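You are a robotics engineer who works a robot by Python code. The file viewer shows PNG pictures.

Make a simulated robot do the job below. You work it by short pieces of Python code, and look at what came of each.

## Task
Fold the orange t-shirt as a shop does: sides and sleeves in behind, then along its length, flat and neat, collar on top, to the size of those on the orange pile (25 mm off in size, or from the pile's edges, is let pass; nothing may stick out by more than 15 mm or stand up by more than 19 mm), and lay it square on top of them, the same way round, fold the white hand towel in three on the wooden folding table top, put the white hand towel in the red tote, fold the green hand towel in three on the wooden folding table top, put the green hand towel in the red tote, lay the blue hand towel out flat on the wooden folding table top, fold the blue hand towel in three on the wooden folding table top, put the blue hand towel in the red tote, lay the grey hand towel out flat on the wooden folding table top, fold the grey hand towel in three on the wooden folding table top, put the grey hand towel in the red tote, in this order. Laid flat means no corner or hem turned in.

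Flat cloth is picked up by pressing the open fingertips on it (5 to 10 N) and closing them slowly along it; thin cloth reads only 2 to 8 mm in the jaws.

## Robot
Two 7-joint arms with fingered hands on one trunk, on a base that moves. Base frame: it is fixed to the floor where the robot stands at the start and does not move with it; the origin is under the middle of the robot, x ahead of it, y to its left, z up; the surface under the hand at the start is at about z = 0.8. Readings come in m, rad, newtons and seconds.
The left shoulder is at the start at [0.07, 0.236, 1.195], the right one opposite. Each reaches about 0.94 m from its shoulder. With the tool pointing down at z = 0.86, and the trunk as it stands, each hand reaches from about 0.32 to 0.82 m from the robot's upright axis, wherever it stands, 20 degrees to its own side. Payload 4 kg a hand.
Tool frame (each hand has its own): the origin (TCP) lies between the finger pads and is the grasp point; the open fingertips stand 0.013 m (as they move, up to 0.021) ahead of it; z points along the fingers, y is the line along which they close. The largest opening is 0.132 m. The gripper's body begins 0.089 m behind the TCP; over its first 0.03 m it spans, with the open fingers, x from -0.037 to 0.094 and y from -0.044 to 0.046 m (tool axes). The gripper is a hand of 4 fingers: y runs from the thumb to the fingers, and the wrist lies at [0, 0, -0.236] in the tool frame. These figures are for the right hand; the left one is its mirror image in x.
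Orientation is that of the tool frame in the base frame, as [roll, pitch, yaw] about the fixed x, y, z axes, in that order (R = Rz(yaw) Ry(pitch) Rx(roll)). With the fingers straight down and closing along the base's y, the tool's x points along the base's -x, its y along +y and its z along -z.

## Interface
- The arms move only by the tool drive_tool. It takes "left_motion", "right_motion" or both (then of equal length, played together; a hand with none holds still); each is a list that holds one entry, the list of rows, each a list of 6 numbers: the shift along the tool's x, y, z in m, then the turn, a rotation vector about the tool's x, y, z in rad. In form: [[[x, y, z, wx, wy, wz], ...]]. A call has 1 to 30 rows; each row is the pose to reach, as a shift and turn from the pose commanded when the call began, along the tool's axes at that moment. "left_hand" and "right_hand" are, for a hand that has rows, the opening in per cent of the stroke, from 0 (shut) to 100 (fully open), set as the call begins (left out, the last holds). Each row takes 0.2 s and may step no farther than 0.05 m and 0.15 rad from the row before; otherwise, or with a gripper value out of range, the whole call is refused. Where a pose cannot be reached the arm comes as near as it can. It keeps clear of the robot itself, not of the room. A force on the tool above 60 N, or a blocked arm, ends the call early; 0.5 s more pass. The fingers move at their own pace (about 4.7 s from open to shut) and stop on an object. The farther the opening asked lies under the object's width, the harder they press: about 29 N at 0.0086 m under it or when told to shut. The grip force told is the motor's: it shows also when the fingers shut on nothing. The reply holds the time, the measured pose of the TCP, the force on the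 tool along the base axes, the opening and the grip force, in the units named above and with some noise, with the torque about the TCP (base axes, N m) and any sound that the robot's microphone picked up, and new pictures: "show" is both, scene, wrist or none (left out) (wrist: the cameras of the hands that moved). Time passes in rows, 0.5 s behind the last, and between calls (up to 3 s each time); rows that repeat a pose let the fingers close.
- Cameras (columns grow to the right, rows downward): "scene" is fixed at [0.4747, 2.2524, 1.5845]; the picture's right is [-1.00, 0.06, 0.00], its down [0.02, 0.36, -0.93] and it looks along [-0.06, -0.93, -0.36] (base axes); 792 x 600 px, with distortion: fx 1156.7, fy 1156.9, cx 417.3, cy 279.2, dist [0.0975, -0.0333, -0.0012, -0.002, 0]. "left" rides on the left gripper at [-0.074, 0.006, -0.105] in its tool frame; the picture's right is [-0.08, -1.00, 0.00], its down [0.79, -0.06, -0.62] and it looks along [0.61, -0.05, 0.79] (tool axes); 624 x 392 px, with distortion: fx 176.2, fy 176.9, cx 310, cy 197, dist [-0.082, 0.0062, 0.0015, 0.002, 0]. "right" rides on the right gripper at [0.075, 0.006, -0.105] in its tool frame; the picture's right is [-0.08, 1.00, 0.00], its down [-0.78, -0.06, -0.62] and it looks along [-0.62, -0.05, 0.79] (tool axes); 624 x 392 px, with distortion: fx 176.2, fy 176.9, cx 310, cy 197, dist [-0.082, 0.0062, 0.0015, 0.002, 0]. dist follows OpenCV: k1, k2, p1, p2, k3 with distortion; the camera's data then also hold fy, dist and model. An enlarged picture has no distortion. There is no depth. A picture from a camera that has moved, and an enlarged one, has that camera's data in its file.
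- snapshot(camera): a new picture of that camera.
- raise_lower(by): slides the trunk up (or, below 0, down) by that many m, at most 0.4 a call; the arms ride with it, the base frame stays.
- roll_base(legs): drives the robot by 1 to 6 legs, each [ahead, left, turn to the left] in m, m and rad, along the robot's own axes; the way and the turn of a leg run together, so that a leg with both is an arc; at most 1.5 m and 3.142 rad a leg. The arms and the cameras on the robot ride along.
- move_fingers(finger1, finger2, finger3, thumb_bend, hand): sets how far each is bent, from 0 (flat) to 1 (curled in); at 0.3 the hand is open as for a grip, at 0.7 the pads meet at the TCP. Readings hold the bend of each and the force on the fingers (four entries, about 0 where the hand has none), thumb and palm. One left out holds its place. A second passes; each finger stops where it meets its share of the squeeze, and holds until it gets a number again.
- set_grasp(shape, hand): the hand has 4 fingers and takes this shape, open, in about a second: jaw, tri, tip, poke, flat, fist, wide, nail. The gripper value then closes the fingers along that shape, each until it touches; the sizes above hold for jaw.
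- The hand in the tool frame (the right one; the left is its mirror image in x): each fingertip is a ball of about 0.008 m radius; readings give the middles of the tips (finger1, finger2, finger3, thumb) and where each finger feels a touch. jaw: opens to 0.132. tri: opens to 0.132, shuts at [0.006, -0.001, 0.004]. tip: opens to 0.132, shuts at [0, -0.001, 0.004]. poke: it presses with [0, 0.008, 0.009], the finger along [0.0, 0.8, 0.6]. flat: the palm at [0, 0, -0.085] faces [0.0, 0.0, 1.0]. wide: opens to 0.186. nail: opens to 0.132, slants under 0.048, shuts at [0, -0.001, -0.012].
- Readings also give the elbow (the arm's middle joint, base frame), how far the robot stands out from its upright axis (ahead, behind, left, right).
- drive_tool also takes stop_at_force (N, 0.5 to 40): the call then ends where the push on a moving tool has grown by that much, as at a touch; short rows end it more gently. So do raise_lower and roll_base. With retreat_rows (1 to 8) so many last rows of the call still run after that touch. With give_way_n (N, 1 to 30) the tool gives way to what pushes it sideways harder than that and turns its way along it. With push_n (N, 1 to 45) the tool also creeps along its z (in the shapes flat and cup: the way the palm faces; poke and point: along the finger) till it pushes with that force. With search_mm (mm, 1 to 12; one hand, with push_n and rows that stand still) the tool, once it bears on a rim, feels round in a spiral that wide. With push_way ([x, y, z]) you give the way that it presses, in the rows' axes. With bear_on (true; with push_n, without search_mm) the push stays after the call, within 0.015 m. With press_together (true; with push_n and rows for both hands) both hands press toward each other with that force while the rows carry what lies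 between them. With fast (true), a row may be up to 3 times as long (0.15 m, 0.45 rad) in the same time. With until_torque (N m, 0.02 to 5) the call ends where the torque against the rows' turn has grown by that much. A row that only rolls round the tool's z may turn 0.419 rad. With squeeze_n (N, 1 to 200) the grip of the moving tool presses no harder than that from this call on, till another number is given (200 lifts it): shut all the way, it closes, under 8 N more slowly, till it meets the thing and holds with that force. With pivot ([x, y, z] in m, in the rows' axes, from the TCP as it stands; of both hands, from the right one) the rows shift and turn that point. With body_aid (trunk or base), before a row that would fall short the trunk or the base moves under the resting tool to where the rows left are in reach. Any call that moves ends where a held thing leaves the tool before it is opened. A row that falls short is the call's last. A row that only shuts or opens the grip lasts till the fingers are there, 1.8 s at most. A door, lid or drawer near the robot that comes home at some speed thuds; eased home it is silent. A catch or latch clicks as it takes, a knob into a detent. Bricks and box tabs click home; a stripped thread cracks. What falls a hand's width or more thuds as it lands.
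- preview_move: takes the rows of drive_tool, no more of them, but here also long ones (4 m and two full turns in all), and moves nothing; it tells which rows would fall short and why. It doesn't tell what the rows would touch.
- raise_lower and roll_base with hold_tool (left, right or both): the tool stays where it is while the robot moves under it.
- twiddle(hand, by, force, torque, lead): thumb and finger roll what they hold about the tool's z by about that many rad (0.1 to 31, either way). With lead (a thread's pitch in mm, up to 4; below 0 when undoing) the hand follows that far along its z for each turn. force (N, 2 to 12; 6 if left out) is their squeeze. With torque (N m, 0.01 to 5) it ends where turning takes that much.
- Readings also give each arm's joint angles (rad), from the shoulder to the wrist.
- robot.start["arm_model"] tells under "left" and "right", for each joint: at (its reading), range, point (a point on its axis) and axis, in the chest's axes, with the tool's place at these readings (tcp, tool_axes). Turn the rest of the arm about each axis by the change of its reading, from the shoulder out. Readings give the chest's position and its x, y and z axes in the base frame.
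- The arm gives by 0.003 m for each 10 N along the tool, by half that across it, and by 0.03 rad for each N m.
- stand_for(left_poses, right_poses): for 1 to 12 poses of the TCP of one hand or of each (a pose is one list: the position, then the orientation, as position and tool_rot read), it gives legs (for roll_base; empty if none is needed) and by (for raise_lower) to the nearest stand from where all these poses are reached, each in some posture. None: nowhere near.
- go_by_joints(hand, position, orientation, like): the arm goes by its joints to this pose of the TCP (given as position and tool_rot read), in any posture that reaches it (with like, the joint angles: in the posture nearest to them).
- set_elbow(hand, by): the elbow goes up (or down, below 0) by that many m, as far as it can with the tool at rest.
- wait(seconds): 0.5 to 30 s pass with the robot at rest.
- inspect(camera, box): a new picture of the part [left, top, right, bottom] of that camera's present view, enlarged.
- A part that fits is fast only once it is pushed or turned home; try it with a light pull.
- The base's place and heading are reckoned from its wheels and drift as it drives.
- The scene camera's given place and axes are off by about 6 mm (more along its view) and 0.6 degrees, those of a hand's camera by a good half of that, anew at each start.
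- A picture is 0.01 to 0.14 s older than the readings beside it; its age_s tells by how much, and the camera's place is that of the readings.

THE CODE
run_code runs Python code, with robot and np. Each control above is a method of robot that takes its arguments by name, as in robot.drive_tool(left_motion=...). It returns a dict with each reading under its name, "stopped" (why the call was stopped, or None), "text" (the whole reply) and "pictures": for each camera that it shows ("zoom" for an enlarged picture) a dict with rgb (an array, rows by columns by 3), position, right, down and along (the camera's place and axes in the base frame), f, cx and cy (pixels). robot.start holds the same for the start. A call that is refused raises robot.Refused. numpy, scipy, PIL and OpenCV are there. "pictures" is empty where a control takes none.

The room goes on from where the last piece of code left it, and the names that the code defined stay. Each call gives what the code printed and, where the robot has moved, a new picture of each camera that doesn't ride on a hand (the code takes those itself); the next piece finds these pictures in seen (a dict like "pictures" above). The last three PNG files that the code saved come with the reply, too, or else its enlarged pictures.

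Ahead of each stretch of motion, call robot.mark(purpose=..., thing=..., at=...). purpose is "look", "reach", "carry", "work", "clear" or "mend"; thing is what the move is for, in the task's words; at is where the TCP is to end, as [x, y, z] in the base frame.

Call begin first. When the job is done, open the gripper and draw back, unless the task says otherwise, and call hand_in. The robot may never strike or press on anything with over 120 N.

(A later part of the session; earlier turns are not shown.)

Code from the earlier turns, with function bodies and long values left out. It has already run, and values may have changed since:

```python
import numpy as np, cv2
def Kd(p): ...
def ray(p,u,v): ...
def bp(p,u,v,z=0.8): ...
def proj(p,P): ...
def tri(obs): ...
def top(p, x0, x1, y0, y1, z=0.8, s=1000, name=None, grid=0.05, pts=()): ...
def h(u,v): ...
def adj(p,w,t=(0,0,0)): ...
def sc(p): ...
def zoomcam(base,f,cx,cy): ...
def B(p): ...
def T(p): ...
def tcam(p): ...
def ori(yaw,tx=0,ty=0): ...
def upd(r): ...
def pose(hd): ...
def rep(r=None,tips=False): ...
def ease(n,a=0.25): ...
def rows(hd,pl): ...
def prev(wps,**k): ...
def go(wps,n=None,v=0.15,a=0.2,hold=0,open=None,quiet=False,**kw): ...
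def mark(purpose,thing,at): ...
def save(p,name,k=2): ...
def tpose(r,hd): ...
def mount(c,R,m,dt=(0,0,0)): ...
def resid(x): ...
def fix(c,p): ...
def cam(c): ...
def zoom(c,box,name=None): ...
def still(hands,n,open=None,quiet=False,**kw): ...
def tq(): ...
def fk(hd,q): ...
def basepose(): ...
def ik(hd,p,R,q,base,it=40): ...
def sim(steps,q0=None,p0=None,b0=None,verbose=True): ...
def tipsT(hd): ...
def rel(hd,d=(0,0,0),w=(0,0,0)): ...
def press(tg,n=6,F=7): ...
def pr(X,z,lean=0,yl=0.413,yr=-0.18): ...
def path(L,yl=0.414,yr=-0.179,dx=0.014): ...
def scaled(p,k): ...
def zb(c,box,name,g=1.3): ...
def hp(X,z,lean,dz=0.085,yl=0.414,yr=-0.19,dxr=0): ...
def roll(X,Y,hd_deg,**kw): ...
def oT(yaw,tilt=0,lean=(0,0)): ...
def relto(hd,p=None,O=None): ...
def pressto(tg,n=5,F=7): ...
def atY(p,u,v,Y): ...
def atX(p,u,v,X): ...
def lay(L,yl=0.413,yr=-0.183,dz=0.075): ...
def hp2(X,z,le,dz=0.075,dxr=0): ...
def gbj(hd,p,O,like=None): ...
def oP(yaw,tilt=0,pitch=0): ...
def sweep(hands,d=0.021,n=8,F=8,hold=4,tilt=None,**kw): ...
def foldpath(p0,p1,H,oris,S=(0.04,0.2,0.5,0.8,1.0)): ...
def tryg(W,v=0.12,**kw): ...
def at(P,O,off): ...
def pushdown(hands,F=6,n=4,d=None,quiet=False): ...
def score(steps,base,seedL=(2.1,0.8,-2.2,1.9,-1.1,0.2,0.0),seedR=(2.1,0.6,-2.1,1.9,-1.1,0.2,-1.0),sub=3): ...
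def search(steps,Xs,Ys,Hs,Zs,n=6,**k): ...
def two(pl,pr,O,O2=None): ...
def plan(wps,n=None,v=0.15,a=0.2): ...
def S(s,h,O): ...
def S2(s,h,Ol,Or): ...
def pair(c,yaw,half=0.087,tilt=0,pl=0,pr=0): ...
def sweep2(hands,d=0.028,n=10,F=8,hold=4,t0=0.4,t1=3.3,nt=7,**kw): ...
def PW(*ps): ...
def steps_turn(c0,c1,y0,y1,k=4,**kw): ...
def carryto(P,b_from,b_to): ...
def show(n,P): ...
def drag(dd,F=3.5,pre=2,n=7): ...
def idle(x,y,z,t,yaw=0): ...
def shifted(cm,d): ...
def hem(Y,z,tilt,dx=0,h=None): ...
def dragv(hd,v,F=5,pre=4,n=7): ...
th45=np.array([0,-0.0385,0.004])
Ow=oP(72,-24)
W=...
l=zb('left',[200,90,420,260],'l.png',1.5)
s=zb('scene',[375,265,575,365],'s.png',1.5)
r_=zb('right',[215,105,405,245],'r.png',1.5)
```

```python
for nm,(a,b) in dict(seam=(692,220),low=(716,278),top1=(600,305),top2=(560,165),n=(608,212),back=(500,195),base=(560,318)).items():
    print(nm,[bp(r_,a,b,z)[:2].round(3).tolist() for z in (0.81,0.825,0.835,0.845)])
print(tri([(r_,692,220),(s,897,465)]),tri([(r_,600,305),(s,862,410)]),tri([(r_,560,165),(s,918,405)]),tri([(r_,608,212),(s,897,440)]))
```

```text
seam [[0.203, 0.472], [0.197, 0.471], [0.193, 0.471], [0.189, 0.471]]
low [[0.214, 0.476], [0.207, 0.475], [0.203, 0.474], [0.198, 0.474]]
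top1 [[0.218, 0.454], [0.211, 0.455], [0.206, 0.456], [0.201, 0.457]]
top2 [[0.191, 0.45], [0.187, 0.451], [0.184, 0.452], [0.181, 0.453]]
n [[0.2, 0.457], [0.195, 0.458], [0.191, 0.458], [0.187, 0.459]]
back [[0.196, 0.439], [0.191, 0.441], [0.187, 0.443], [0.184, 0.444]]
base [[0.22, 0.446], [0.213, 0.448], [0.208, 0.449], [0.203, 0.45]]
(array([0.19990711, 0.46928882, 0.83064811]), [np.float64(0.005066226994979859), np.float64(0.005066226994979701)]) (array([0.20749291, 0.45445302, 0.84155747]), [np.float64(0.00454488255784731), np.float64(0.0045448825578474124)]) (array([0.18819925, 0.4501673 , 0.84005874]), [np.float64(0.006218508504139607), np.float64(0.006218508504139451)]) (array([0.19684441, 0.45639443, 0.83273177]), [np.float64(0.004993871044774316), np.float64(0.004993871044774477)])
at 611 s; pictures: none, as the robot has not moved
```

```python
go({'right':[((0.2025,0.459,0.829),oP(0))]},v=0.08)
still(['right'],8,open=0,quiet=True);rep(tips=True)
s=zb('scene',[475,275,575,355],'s.png',1.5);r_=zb('right',[215,105,405,245],'r.png',1.5)
```

```text
t 612.9 stopped None base [-0.1202, 0.5676, -0.685] chest z 1.2485
  left [0.4503 0.4894 0.9298] z [-0. -0. -1.] y [-0.18  0.98 -0.  ] F [ 0.3 -0.   1.1] w 0.0524 g 0.1 ff [0.1, 0.0, 0.0, 0.0, 0.0, 0.0] q [ 2.01  1.02 -2.14  2.17 -1.29  0.08 -1.1 ] elb [0.48 0.76 1.32]
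  right [0.2032 0.4599 0.8297] z [-0.    0.01 -1.  ] y [0.01 1.   0.01] F [0.2 0.6 0.2] w 0.0348 g 0.1 ff [0.1, 0.0, 0.1, 0.0, 0.0, 0.0] q [ 1.69 -0.27 -2.    1.94 -1.1  -0.06  1.41] elb [0.14 0.22 1.27]
t 616.8 stopped None base [-0.1202, 0.5676, -0.685] chest z 1.2485
  left [0.4503 0.4895 0.9298] z [-0. -0. -1.] y [-0.18  0.98 -0.  ] F [0.3 0.3 1. ] w 0.0524 g 0.1 ff [0.0, 0.0, 0.0, 0.0, 0.0, 0.1] q [ 2.01  1.02 -2.14  2.17 -1.29  0.08 -1.1 ] elb [0.48 0.76 1.32]
    tips [[-0.023, 0.1026, -0.0131], [0.0008, 0.034, 0.0043], [0.0224, 0.1009, -0.0095], [0.0005, -0.0362, 0.0047]] [0.01, 0.54, 0.02, 0.54]
  right [0.2032 0.4599 0.8297] z [-0.    0.01 -1.  ] y [0.01 1.   0.01] F [0.4 0.5 0.2] w 0.0 g 28.9 ff [0.0, 0.0, 0.0, 0.0, 0.1, 0.0] q [ 1.69 -0.27 -2.    1.94 -1.1  -0.05  1.41] elb [0.14 0.22 1.27]
    tips [[0.0237, 0.0796, 0.0033], [0.0003, 0.0057, 0.0074], [-0.0231, 0.0895, -0.0011], [-0.0003, -0.0075, 0.0018]] [0.25, 0.71, 0.14, 0.71]
at 617 s; pictures: scene, s.png, r.png
```

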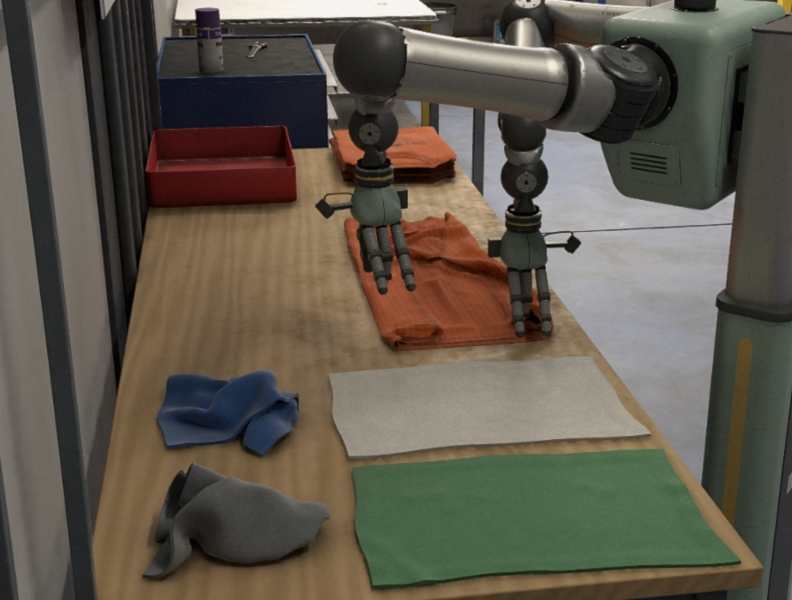

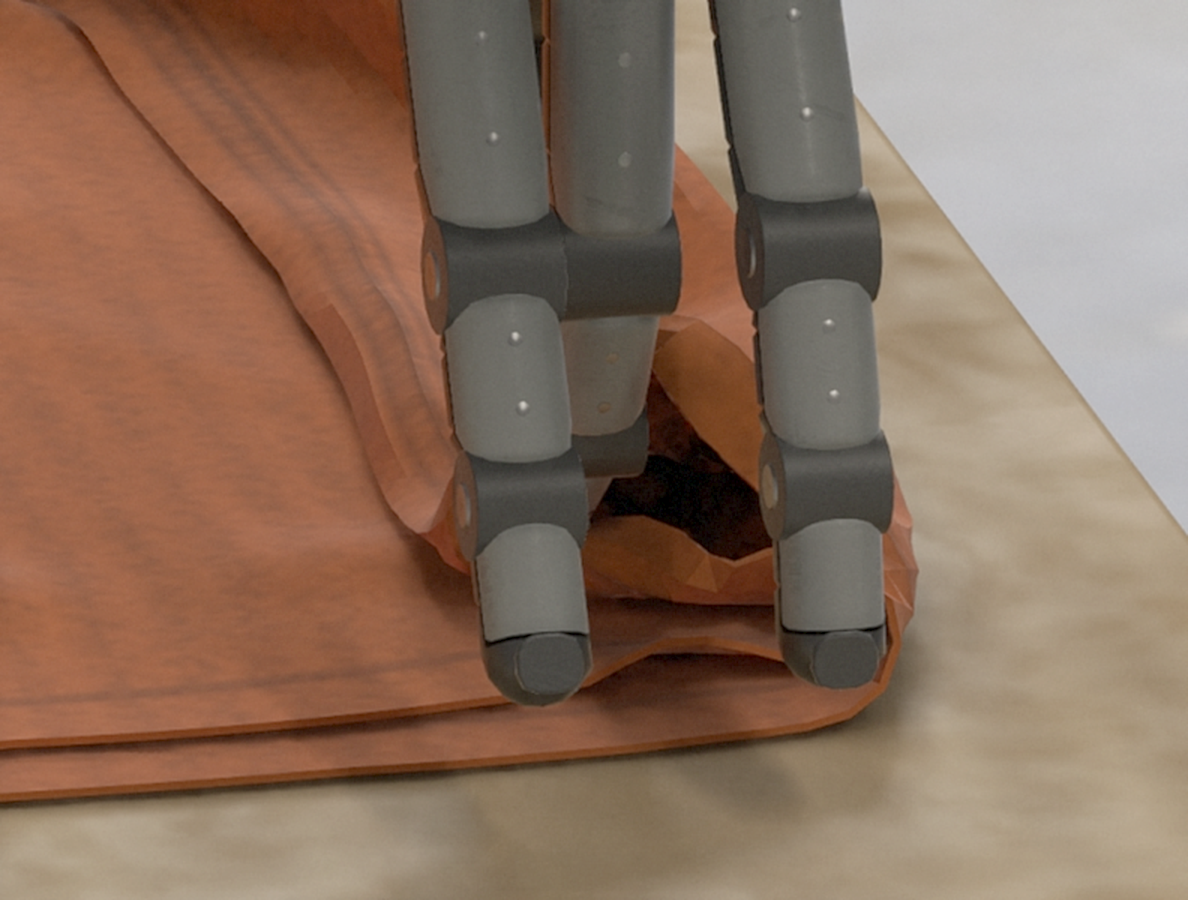

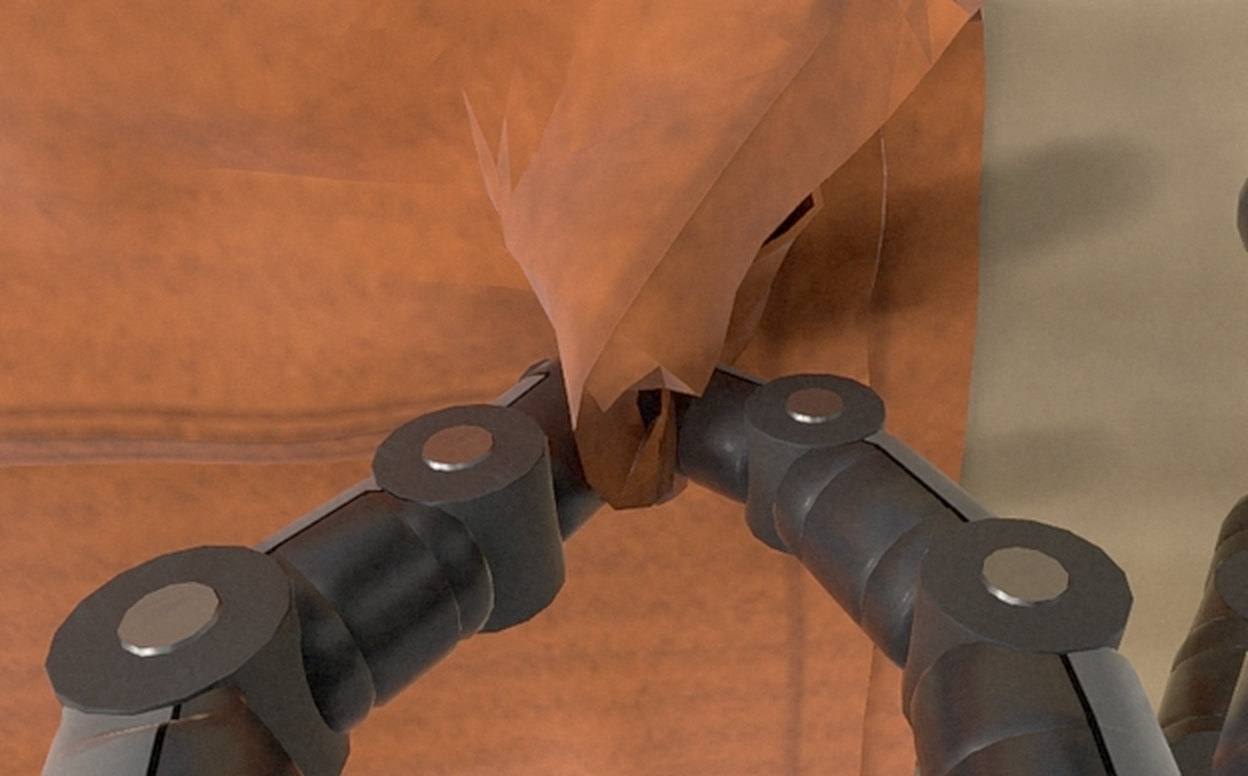

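```python
mark('work','orange t-shirt, near side flap',(0.285,0.482,0.845))
tryg({'right':[((0.222,0.466,0.853),oP(0)),((0.255,0.474,0.86),oP(0)),((0.282,0.480,0.848),oP(0))]},v=0.07,hold=1)
l=zb('left',[200,120,470,320],'l.png',1.5);s=zb('scene',[335,190,565,360],'s.png',1.5);r_=zb('right',None,'r.png',1.5)
```

```text
t 619.1 stopped None base [-0.1202, 0.5676, -0.685] chest z 1.2485
  left [0.4502 0.4895 0.9298] z [-0. -0. -1.] y [-0.18  0.98 -0.  ] F [ 0.2 -0.   1. ] w 0.0524 g 0.2 ff [0.0, 0.0, 0.0, 0.0, 0.0, 0.1] q [ 2.01  1.02 -2.14  2.17 -1.29  0.08 -1.1 ] elb [0.48 0.76 1.32]
  right [0.282  0.48   0.8482] z [ 0. -0. -1.] y [-0.  1. -0.] F [0.4 0.1 0.2] w 0.0 g 28.8 ff [0.0, 0.0, 0.0, 0.0, 0.0, 0.1] q [ 1.72 -0.39 -1.96  1.65 -1.12  0.09  1.26] elb [0.15 0.26 1.28]
at 619 s; pictures: scene, l.png, s.png, r.png
```

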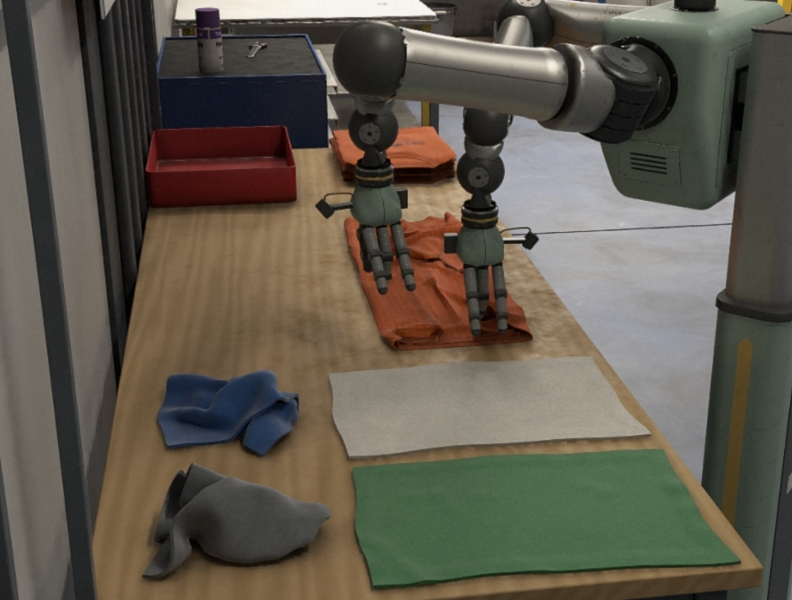

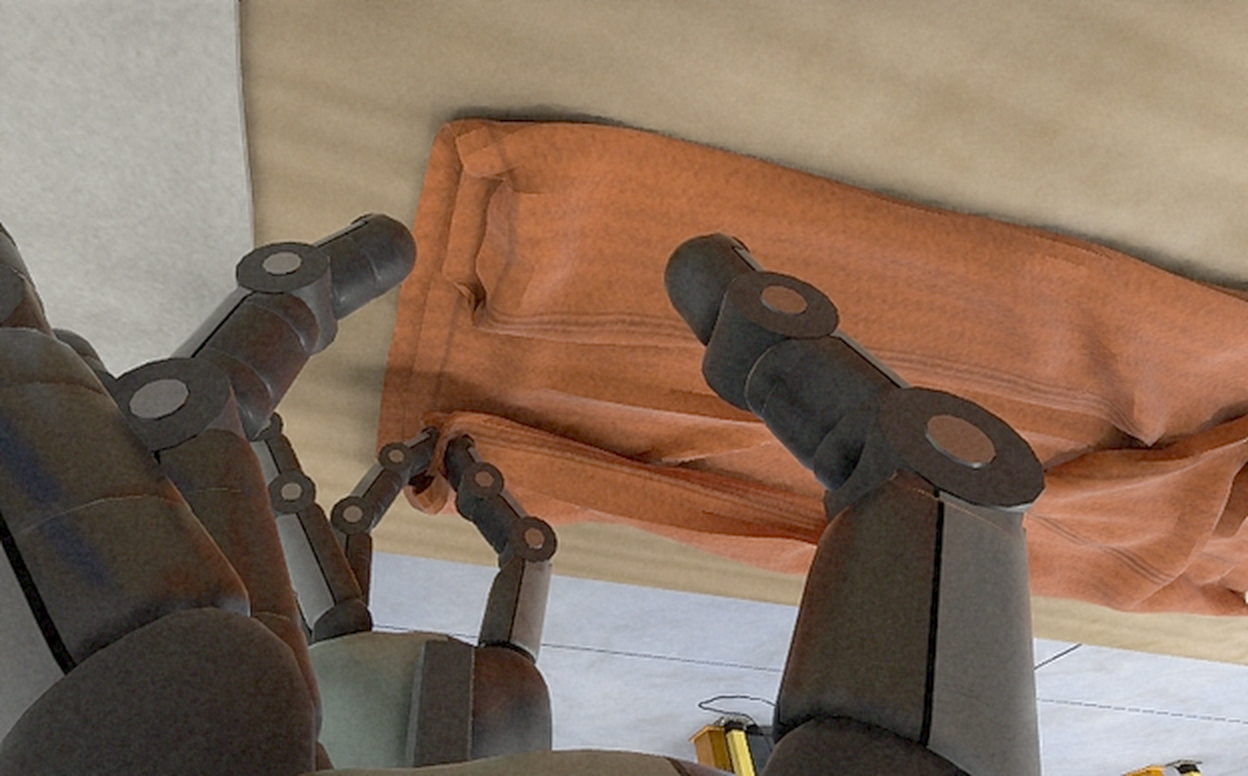

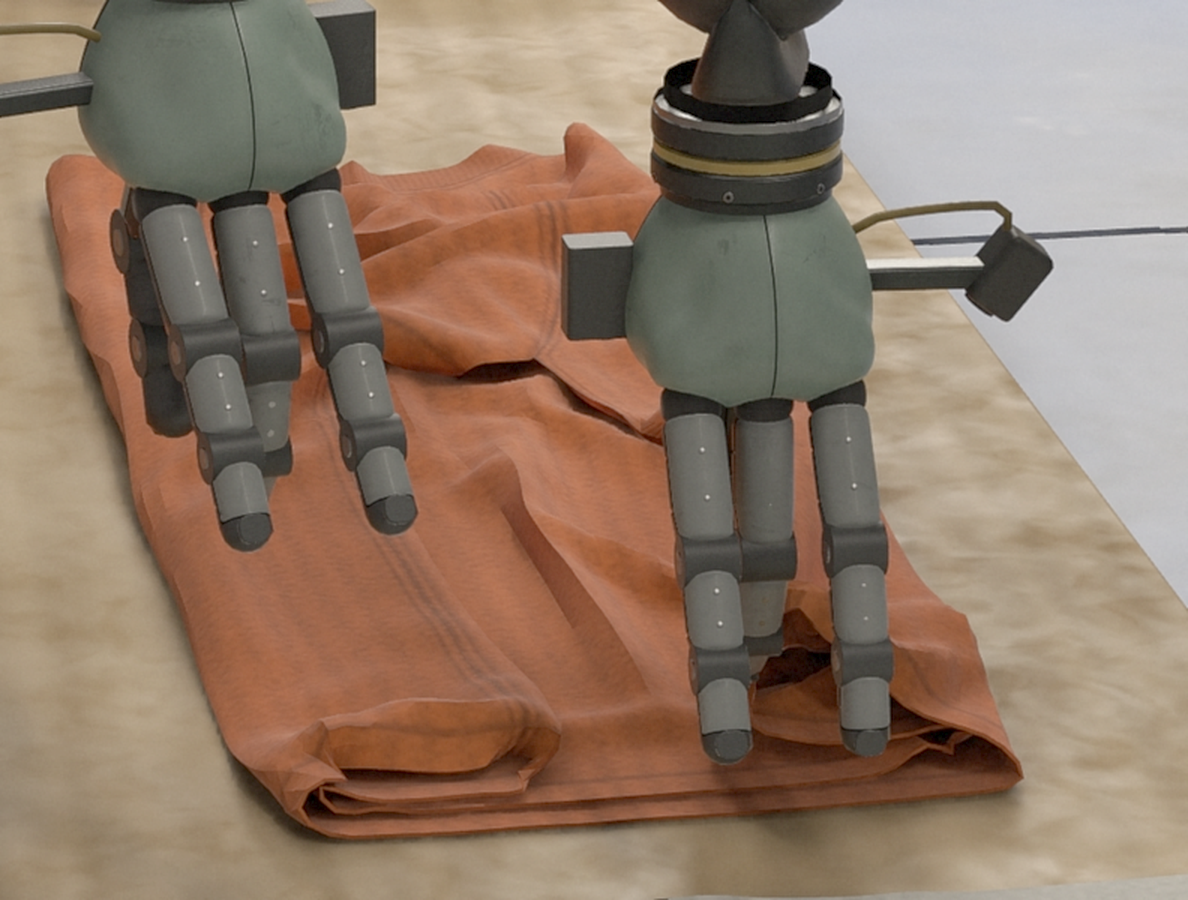

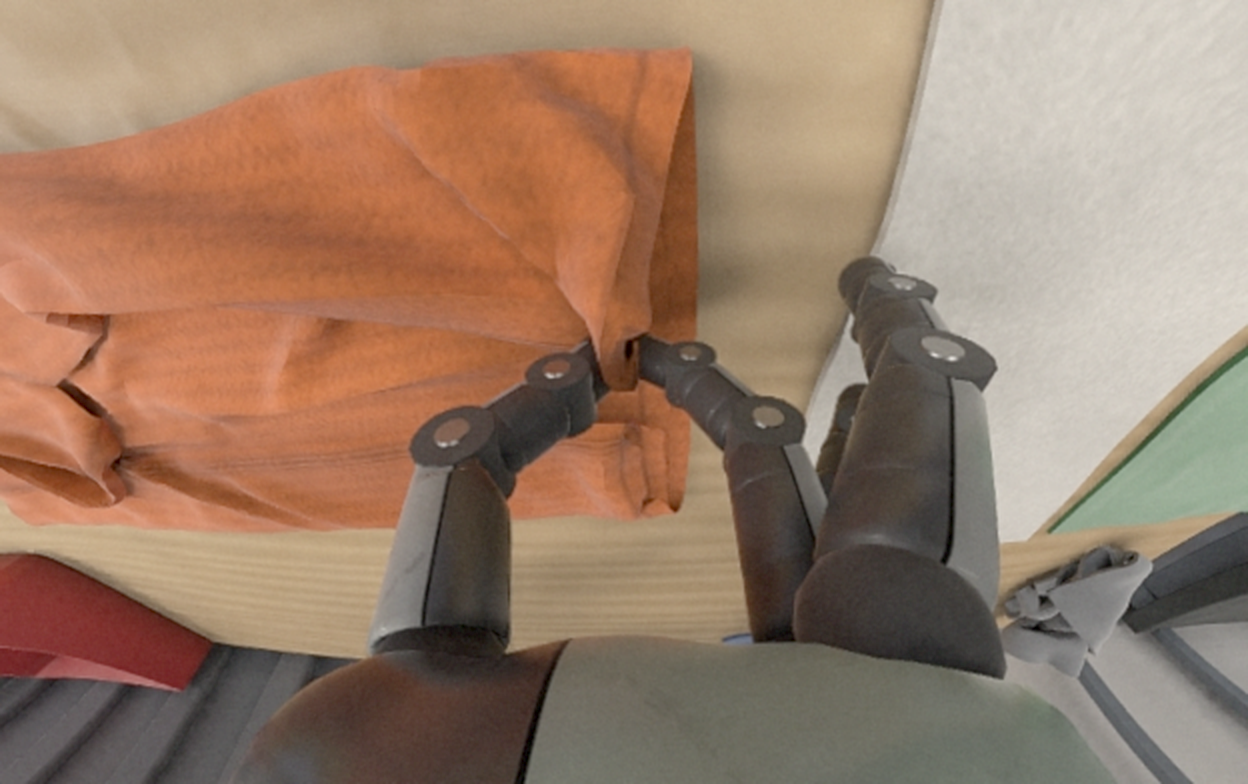

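```python
R0=cam('right');L0=cam('left');S0=zoom('scene',[335,190,565,360])
top(R0,0.10,0.52,0.0,0.58,0.806,2000,'a.png');top(L0,0.10,0.52,0.0,0.58,0.806,2000,'b.png');r_=zb('right',[40,10,360,260],'r.png',1.5)
```

```text
at 619 s; pictures: a.png, b.png, r.png
```

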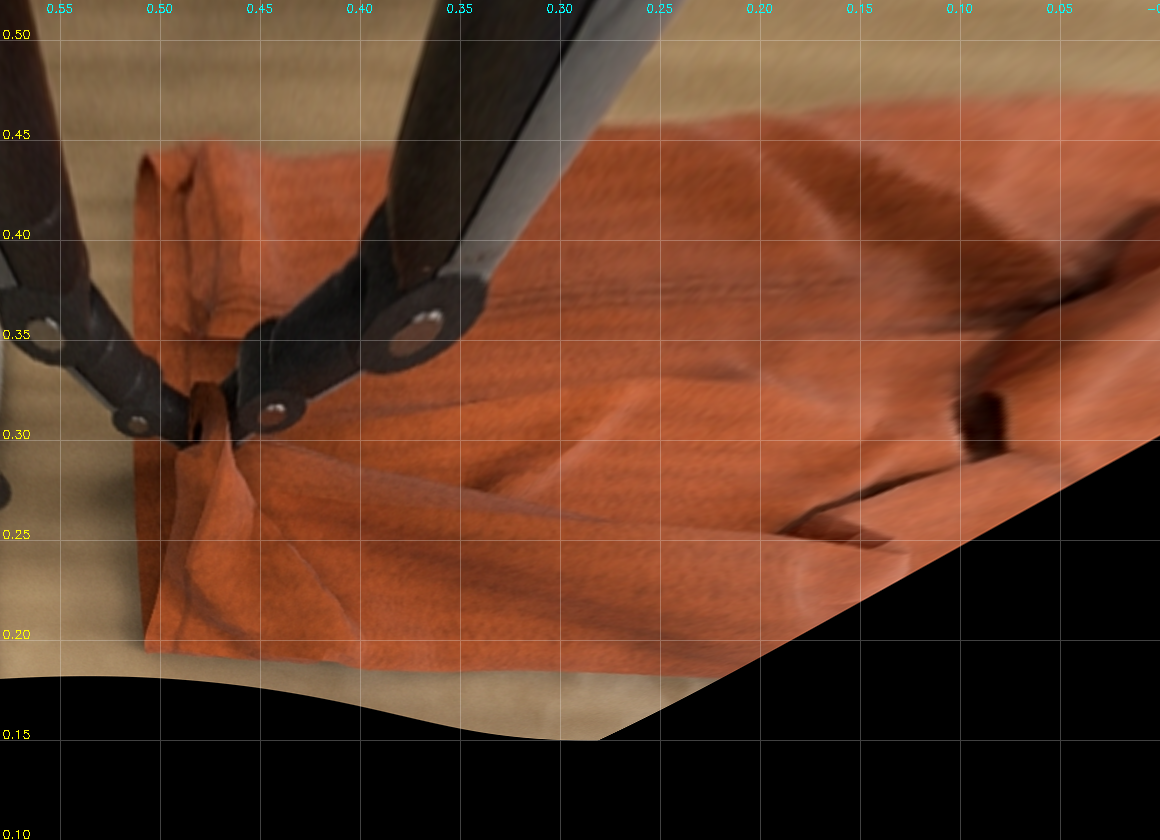

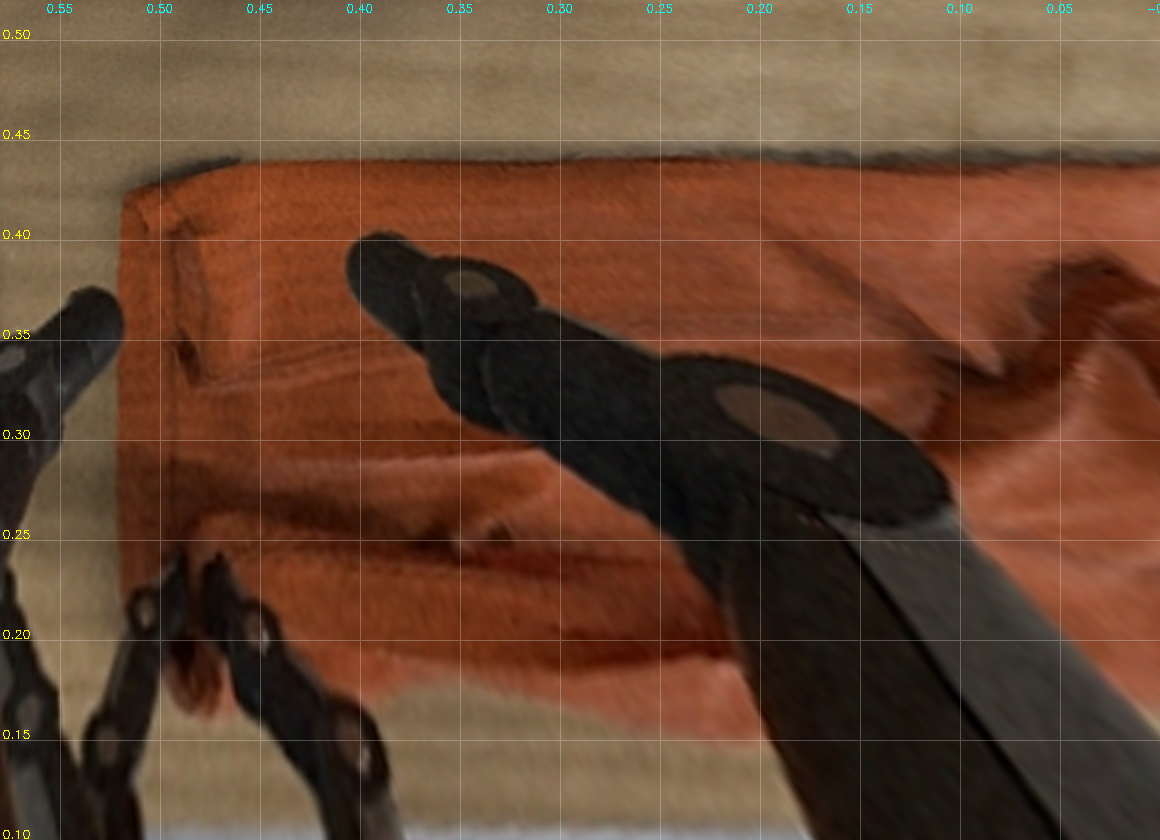

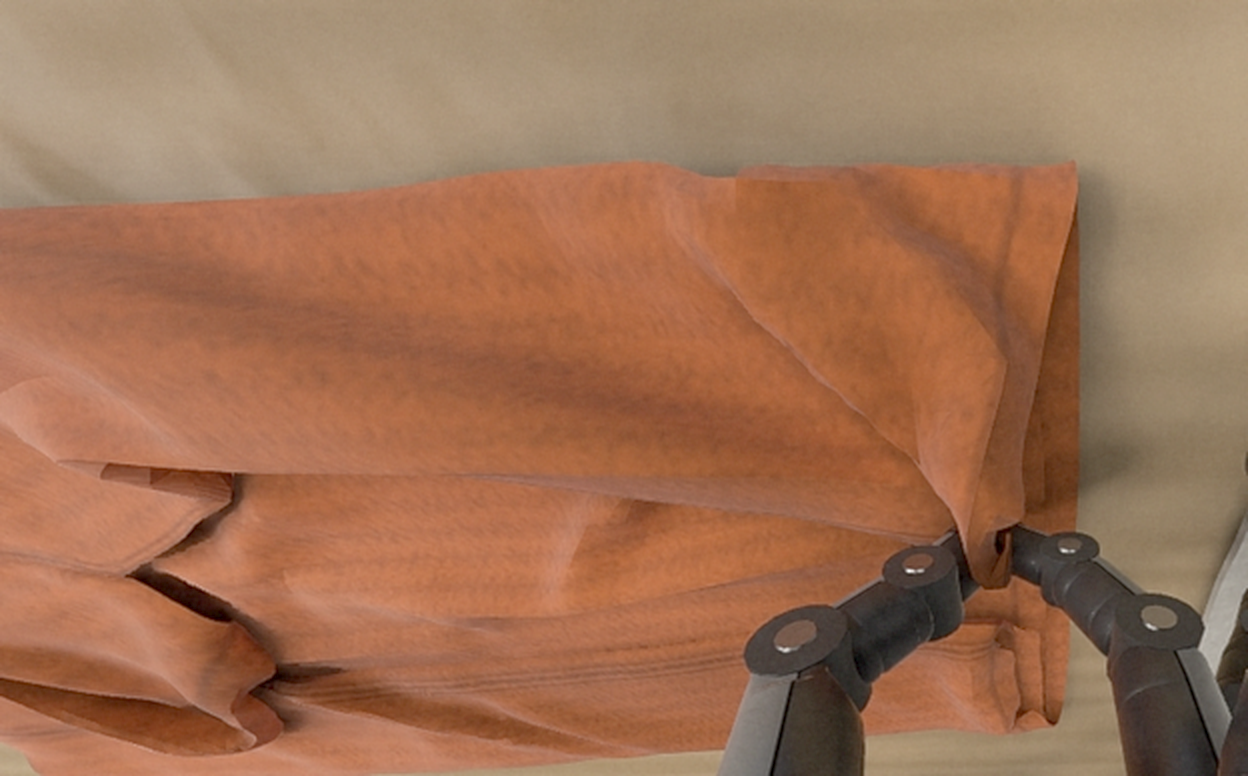

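```python
tryg({'right':[((0.283,0.494,0.842),oP(0,-4)),((0.282,0.497,0.831),oP(0,-8))]},v=0.04,quiet=True)
mark('clear','orange t-shirt, near side flap',(0.28,0.55,0.86))
tryg({'right':[((0.283,0.505,0.829),oP(0,-10)),((0.285,0.55,0.829),oP(0,-12))]},n=9,open=22,quiet=True)
tryg({'right':[((0.27,0.555,0.87),oP(0,-8)),((0.215,0.50,0.93),oP(0,0))]},v=0.12,open=40,hold=1)
R0=cam('right');L0=cam('left');S0=zoom('scene',[335,190,565,360])
top(R0,0.10,0.52,0.0,0.58,0.806,2000,'a.png');l=zb('left',[200,120,470,320],'l.png',1.5);s=zb('scene',[335,190,565,360],'s.png',1.5)
```

```text
t 625.6 stopped None base [-0.1202, 0.5676, -0.685] chest z 1.2478
  left [0.4504 0.4894 0.9296] z [-0. -0. -1.] y [-0.18  0.98 -0.  ] F [0.  0.2 0.9] w 0.0524 g 0.0 ff [0.0, 0.1, 0.0, 0.0, 0.1, 0.0] q [ 2.01  1.02 -2.14  2.17 -1.29  0.08 -1.1 ] elb [0.48 0.76 1.32]
  right [0.2147 0.4995 0.9297] z [ 0.  0. -1.] y [0. 1. 0.] F [-0.1  0.5  0.2] w 0.0535 g 0.0 ff [0.0, 0.0, 0.1, 0.0, 0.1, 0.0] q [ 1.86 -0.32 -1.74  1.96 -1.22  0.15  1.52] elb [0.14 0.24 1.33]
at 626 s; pictures: scene, a.png, l.png, s.png
```

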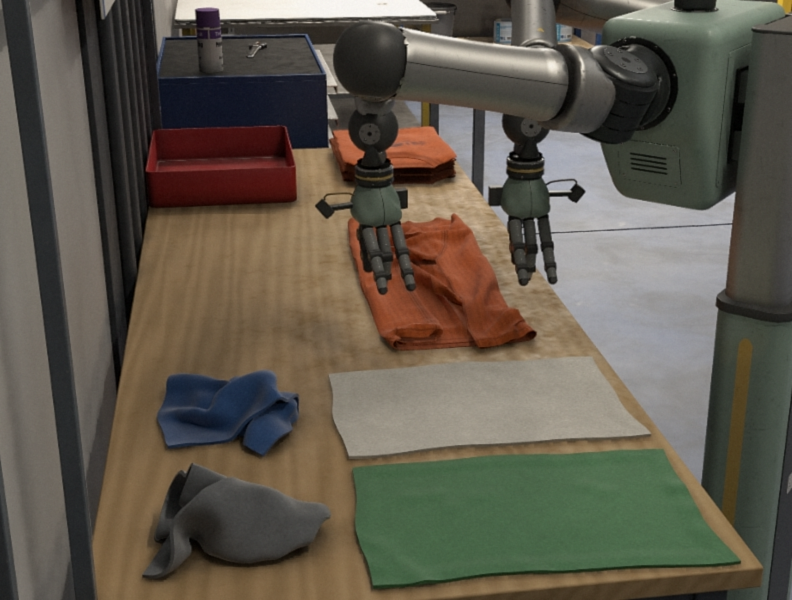

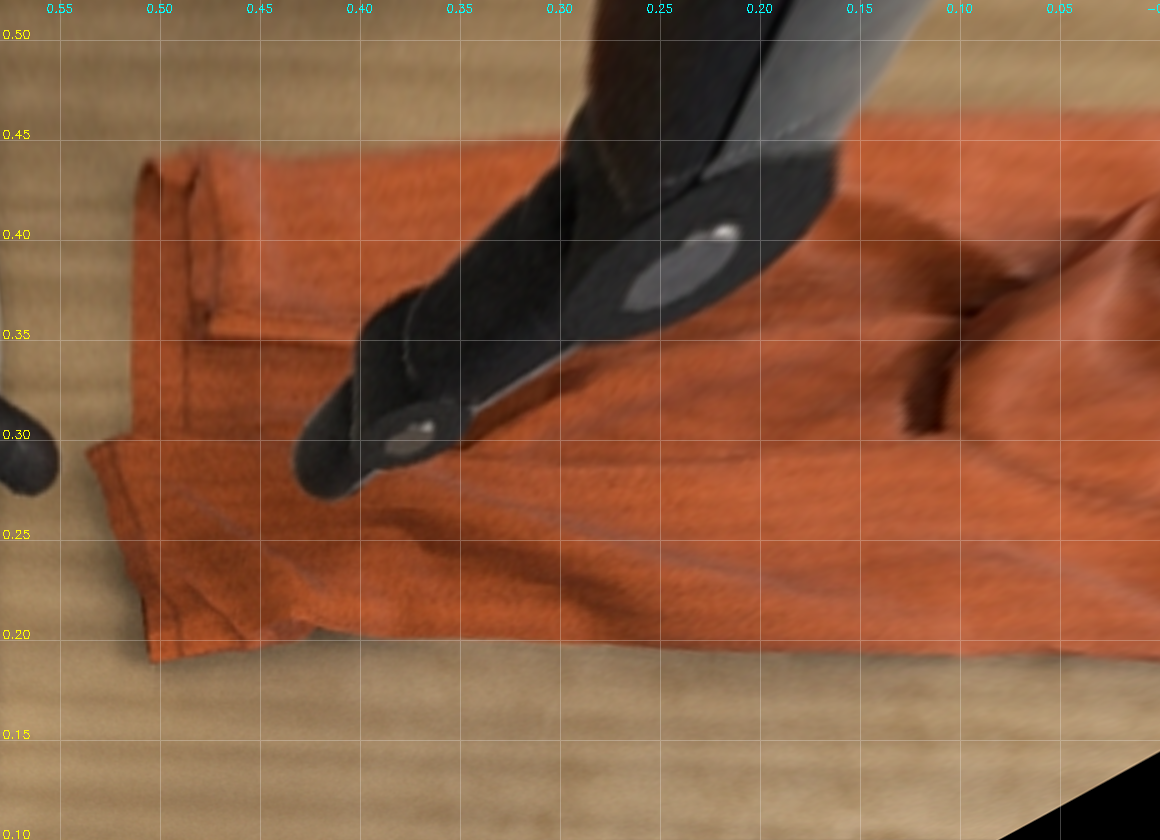

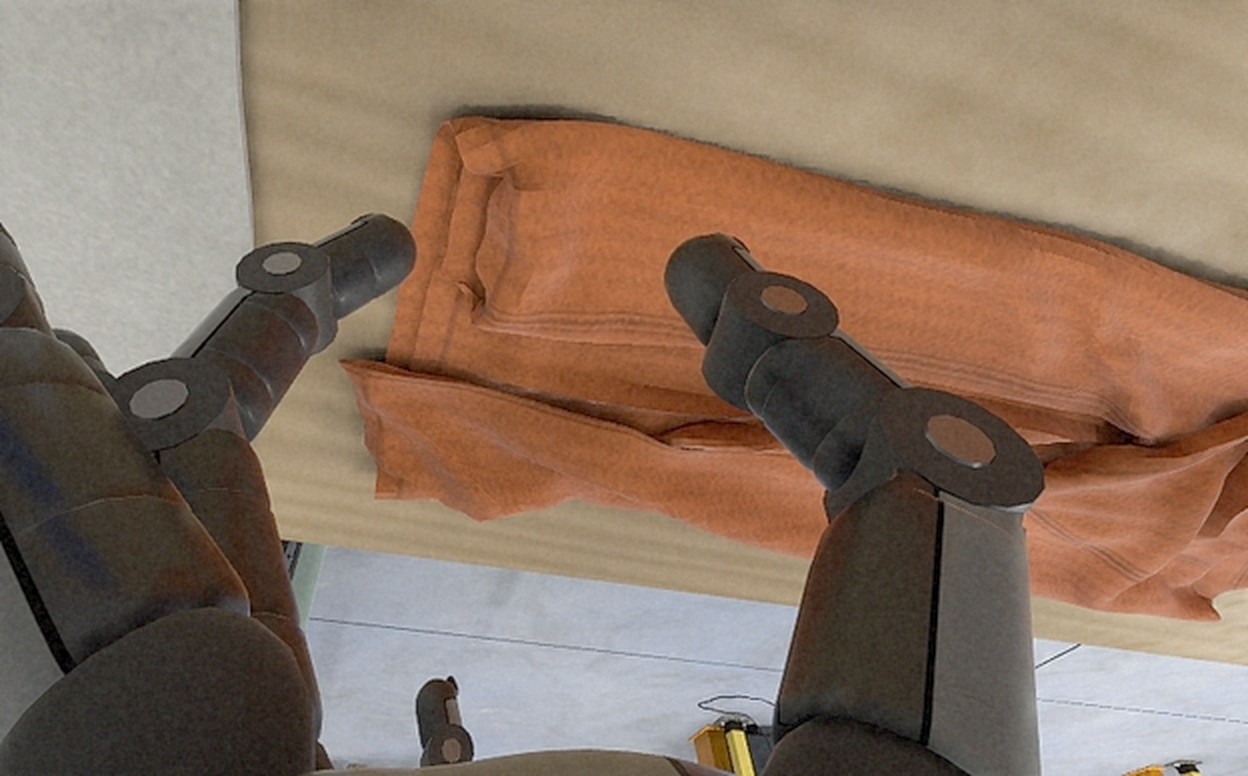

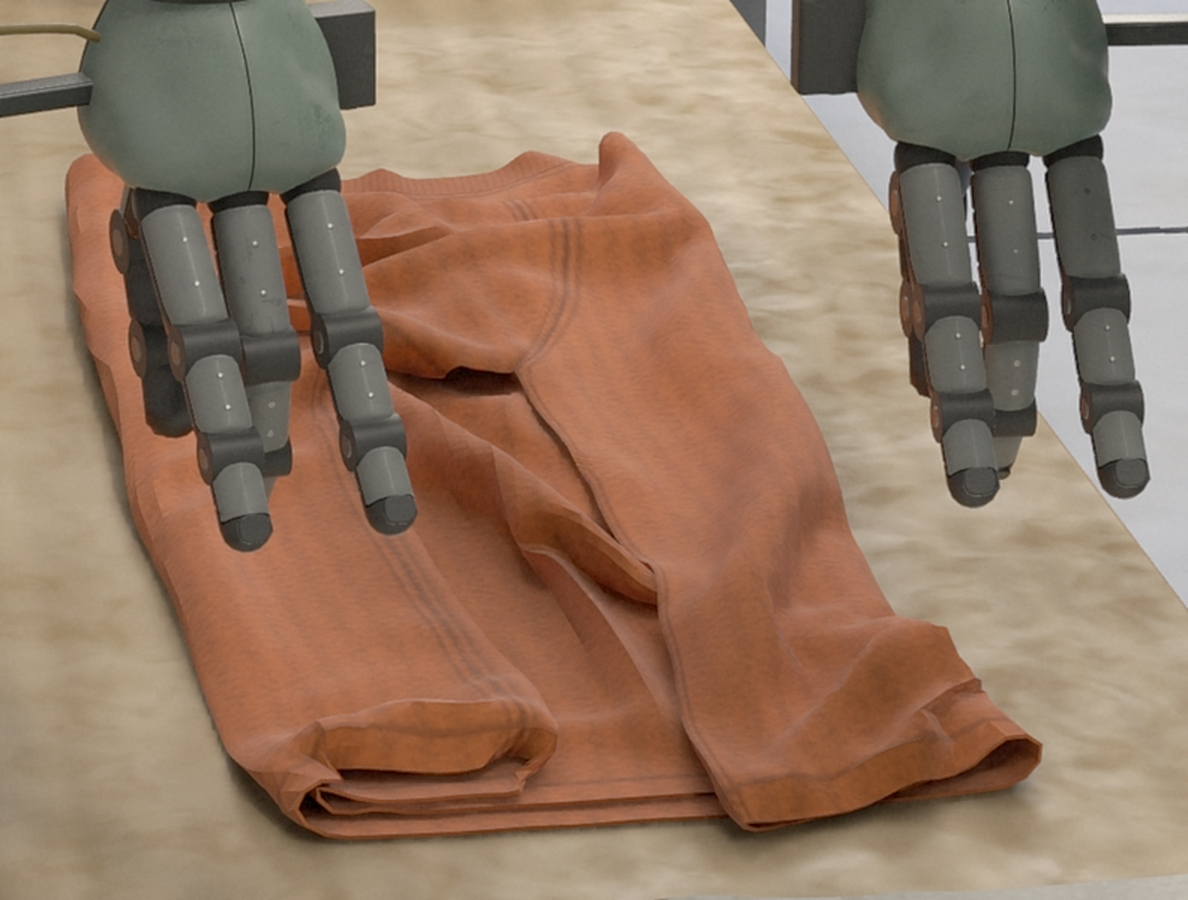

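```python
top(S0,0.10,0.52,-0.25,0.58,0.806,1500,'c.png');top(L0,0.10,0.52,-0.25,0.58,0.806,1500,'b.png');r_=zb('right',[0,0,360,290],'r.png',1.5)
```

```text
at 626 s; pictures: c.png, b.png, r.png
```

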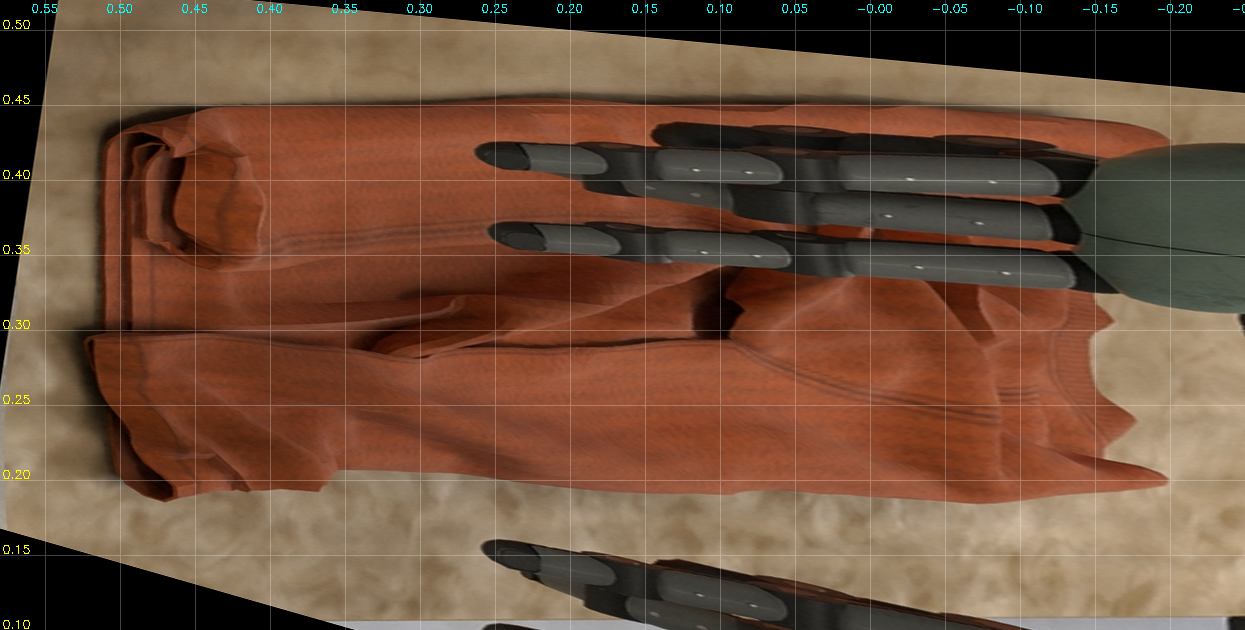

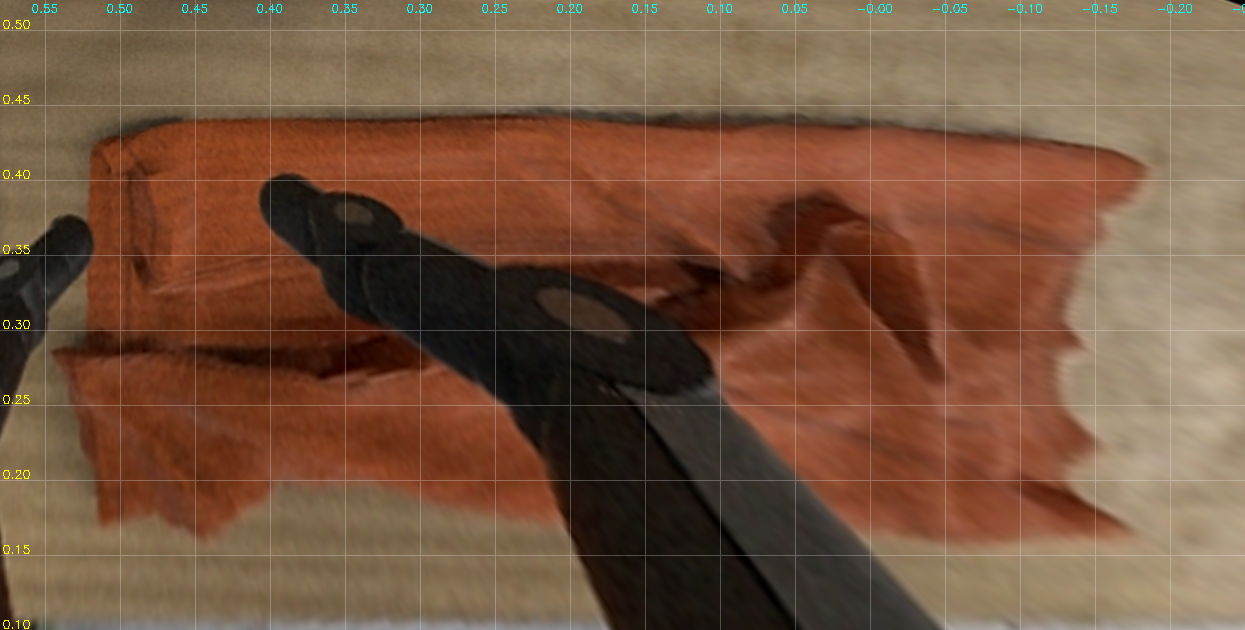

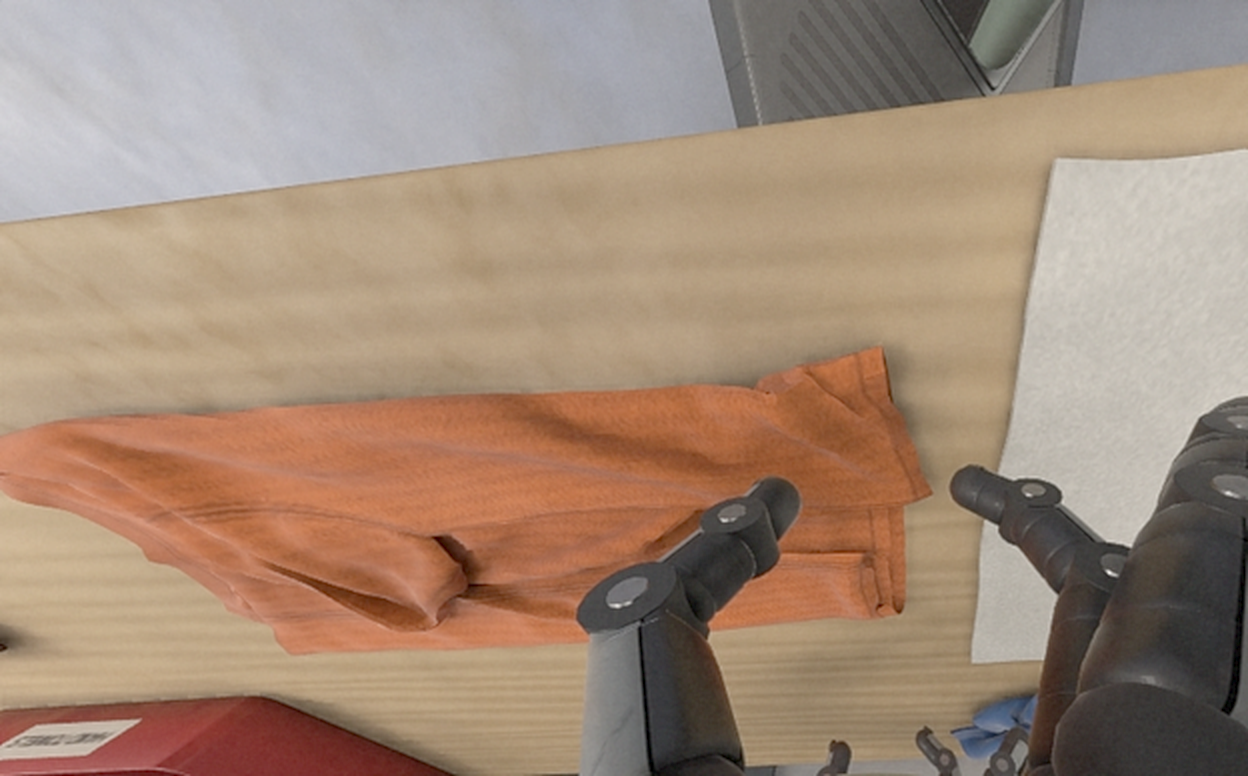

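```python
def HP(Y,z,tilt,xl=0.398,xr=0.228,dy=0.004): return {'left':(np.array([xl,Y+dy,z]),oP(0,tilt)),'right':(np.array([xr,Y-dy,z]),oP(0,tilt))}
b=basepose();b2=b.copy();b2[1]-=0.24
sim([(None,HP(0.4935,0.845,2.5)),(None,HP(0.4935,0.818,2.5)),(None,HP(0.464,0.818,2.5)),(None,HP(0.41,0.93,0)),(None,HP(0.335,1.03,0)),(b2,HP(0.095,1.03,0)),(None,HP(0.0,0.92,-15)),(None,HP(-0.04,0.86,-28)),(None,HP(-0.10,0.86,-28)),(None,HP(0.19,0.90,0,0.395,0.235)),(None,HP(0.19,0.82,4.5,0.395,0.235))]);
```

```text
base [ -0.07   0.58 -44.5    1.25] gap 0.17 | l err 0.000 q [1.8, 1.0, -2.2, 2.2, -1.1, -0.2, -1.2] elb [0.49, 0.75, 1.28] | r err 0.000 q [1.6, -0.4, -1.9, 1.8, -1.2, -0.0, 1.4] elb [0.15, 0.25, 1.26]
base [ -0.07   0.58 -44.5    1.25] gap 0.17 | l err 0.000 q [1.7, 1.0, -2.2, 2.2, -1.1, -0.2, -1.3] elb [0.49, 0.74, 1.26] | r err 0.000 q [1.5, -0.4, -1.9, 1.7, -1.3, -0.1, 1.3] elb [0.15, 0.25, 1.23]
base [ -0.07   0.58 -44.5    1.25] gap 0.17 | l err 0.000 q [1.7, 0.9, -2.1, 2.1, -1.1, -0.2, -1.2] elb [0.49, 0.72, 1.26] | r err 0.000 q [1.6, -0.3, -2.0, 1.8, -1.2, -0.1, 1.3] elb [0.14, 0.23, 1.24]
base [ -0.07   0.58 -44.5    1.25] gap 0.17 | l err 0.000 q [1.9, 0.8, -2.0, 2.1, -1.2, 0.1, -1.1] elb [0.48, 0.67, 1.33] | r err 0.000 q [1.8, -0.1, -1.8, 2.0, -1.2, 0.2, 1.3] elb [0.09, 0.17, 1.33]
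base [ -0.07   0.58 -44.5    1.25] gap 0.16 | l err 0.000 q [2.1, 0.5, -2.1, 1.9, -1.3, 0.4, -1.1] elb [0.45, 0.62, 1.41] | r err 0.000 q [2.1, 0.1, -1.8, 2.0, -1.2, 0.4, 1.1] elb [0.02, 0.14, 1.42]
base [ -0.07   0.34 -44.5    1.25] gap 0.16 | l err 0.000 q [2.2, 0.5, -2.1, 1.9, -1.2, 0.4, -1.0] elb [0.44, 0.38, 1.42] | r err 0.000 q [2.2, 0.1, -1.9, 2.0, -1.1, 0.4, 1.1] elb [0.02, -0.09, 1.44]
base [ -0.07   0.34 -44.5    1.25] gap 0.14 | l err 0.000 q [1.9, -0.0, -2.3, 1.2, -1.2, 0.7, -1.2] elb [0.36, 0.19, 1.34] | r err 0.000 q [1.9, 0.3, -2.1, 1.8, -0.9, 0.4, 0.7] elb [-0.02, -0.17, 1.35]
base [ -0.07   0.34 -44.5    1.25] gap 0.11 | l err 0.057 q [1.5, -0.4, -2.5, 0.5, -1.4, 0.8, -1.7] elb [0.27, 0.13, 1.22] | r err 0.000 q [1.7, 0.4, -2.2, 1.6, -0.8, 0.6, 0.5] elb [-0.03, -0.19, 1.28]
base [ -0.07   0.34 -44.5    1.25] gap 0.11 | l err 0.075 q [1.6, -0.4, -2.5, 0.5, -1.4, 0.8, -1.5] elb [0.27, 0.13, 1.23] | r err 0.000 q [1.7, 0.4, -2.2, 1.4, -0.9, 0.7, 0.3] elb [-0.03, -0.19, 1.28]
base [ -0.07   0.34 -44.5    1.25] gap 0.11 | l err 0.040 q [1.9, 0.8, -2.1, 2.1, -1.2, 0.0, -1.1] elb [0.48, 0.44, 1.32] | r err 0.000 q [1.8, -0.2, -1.9, 1.9, -1.1, 0.1, 1.3] elb [0.11, -0.04, 1.33]
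base [ -0.07   0.34 -44.5    1.25] gap 0.16 | l err 0.000 q [1.7, 0.8, -2.2, 2.1, -1.0, -0.2, -1.2] elb [0.49, 0.44, 1.27] | r err 0.000 q [1.7, -0.3, -2.0, 1.8, -1.1, -0.0, 1.3] elb [0.14, -0.01, 1.27]
at 626 s; pictures: none, as the robot has not moved
```

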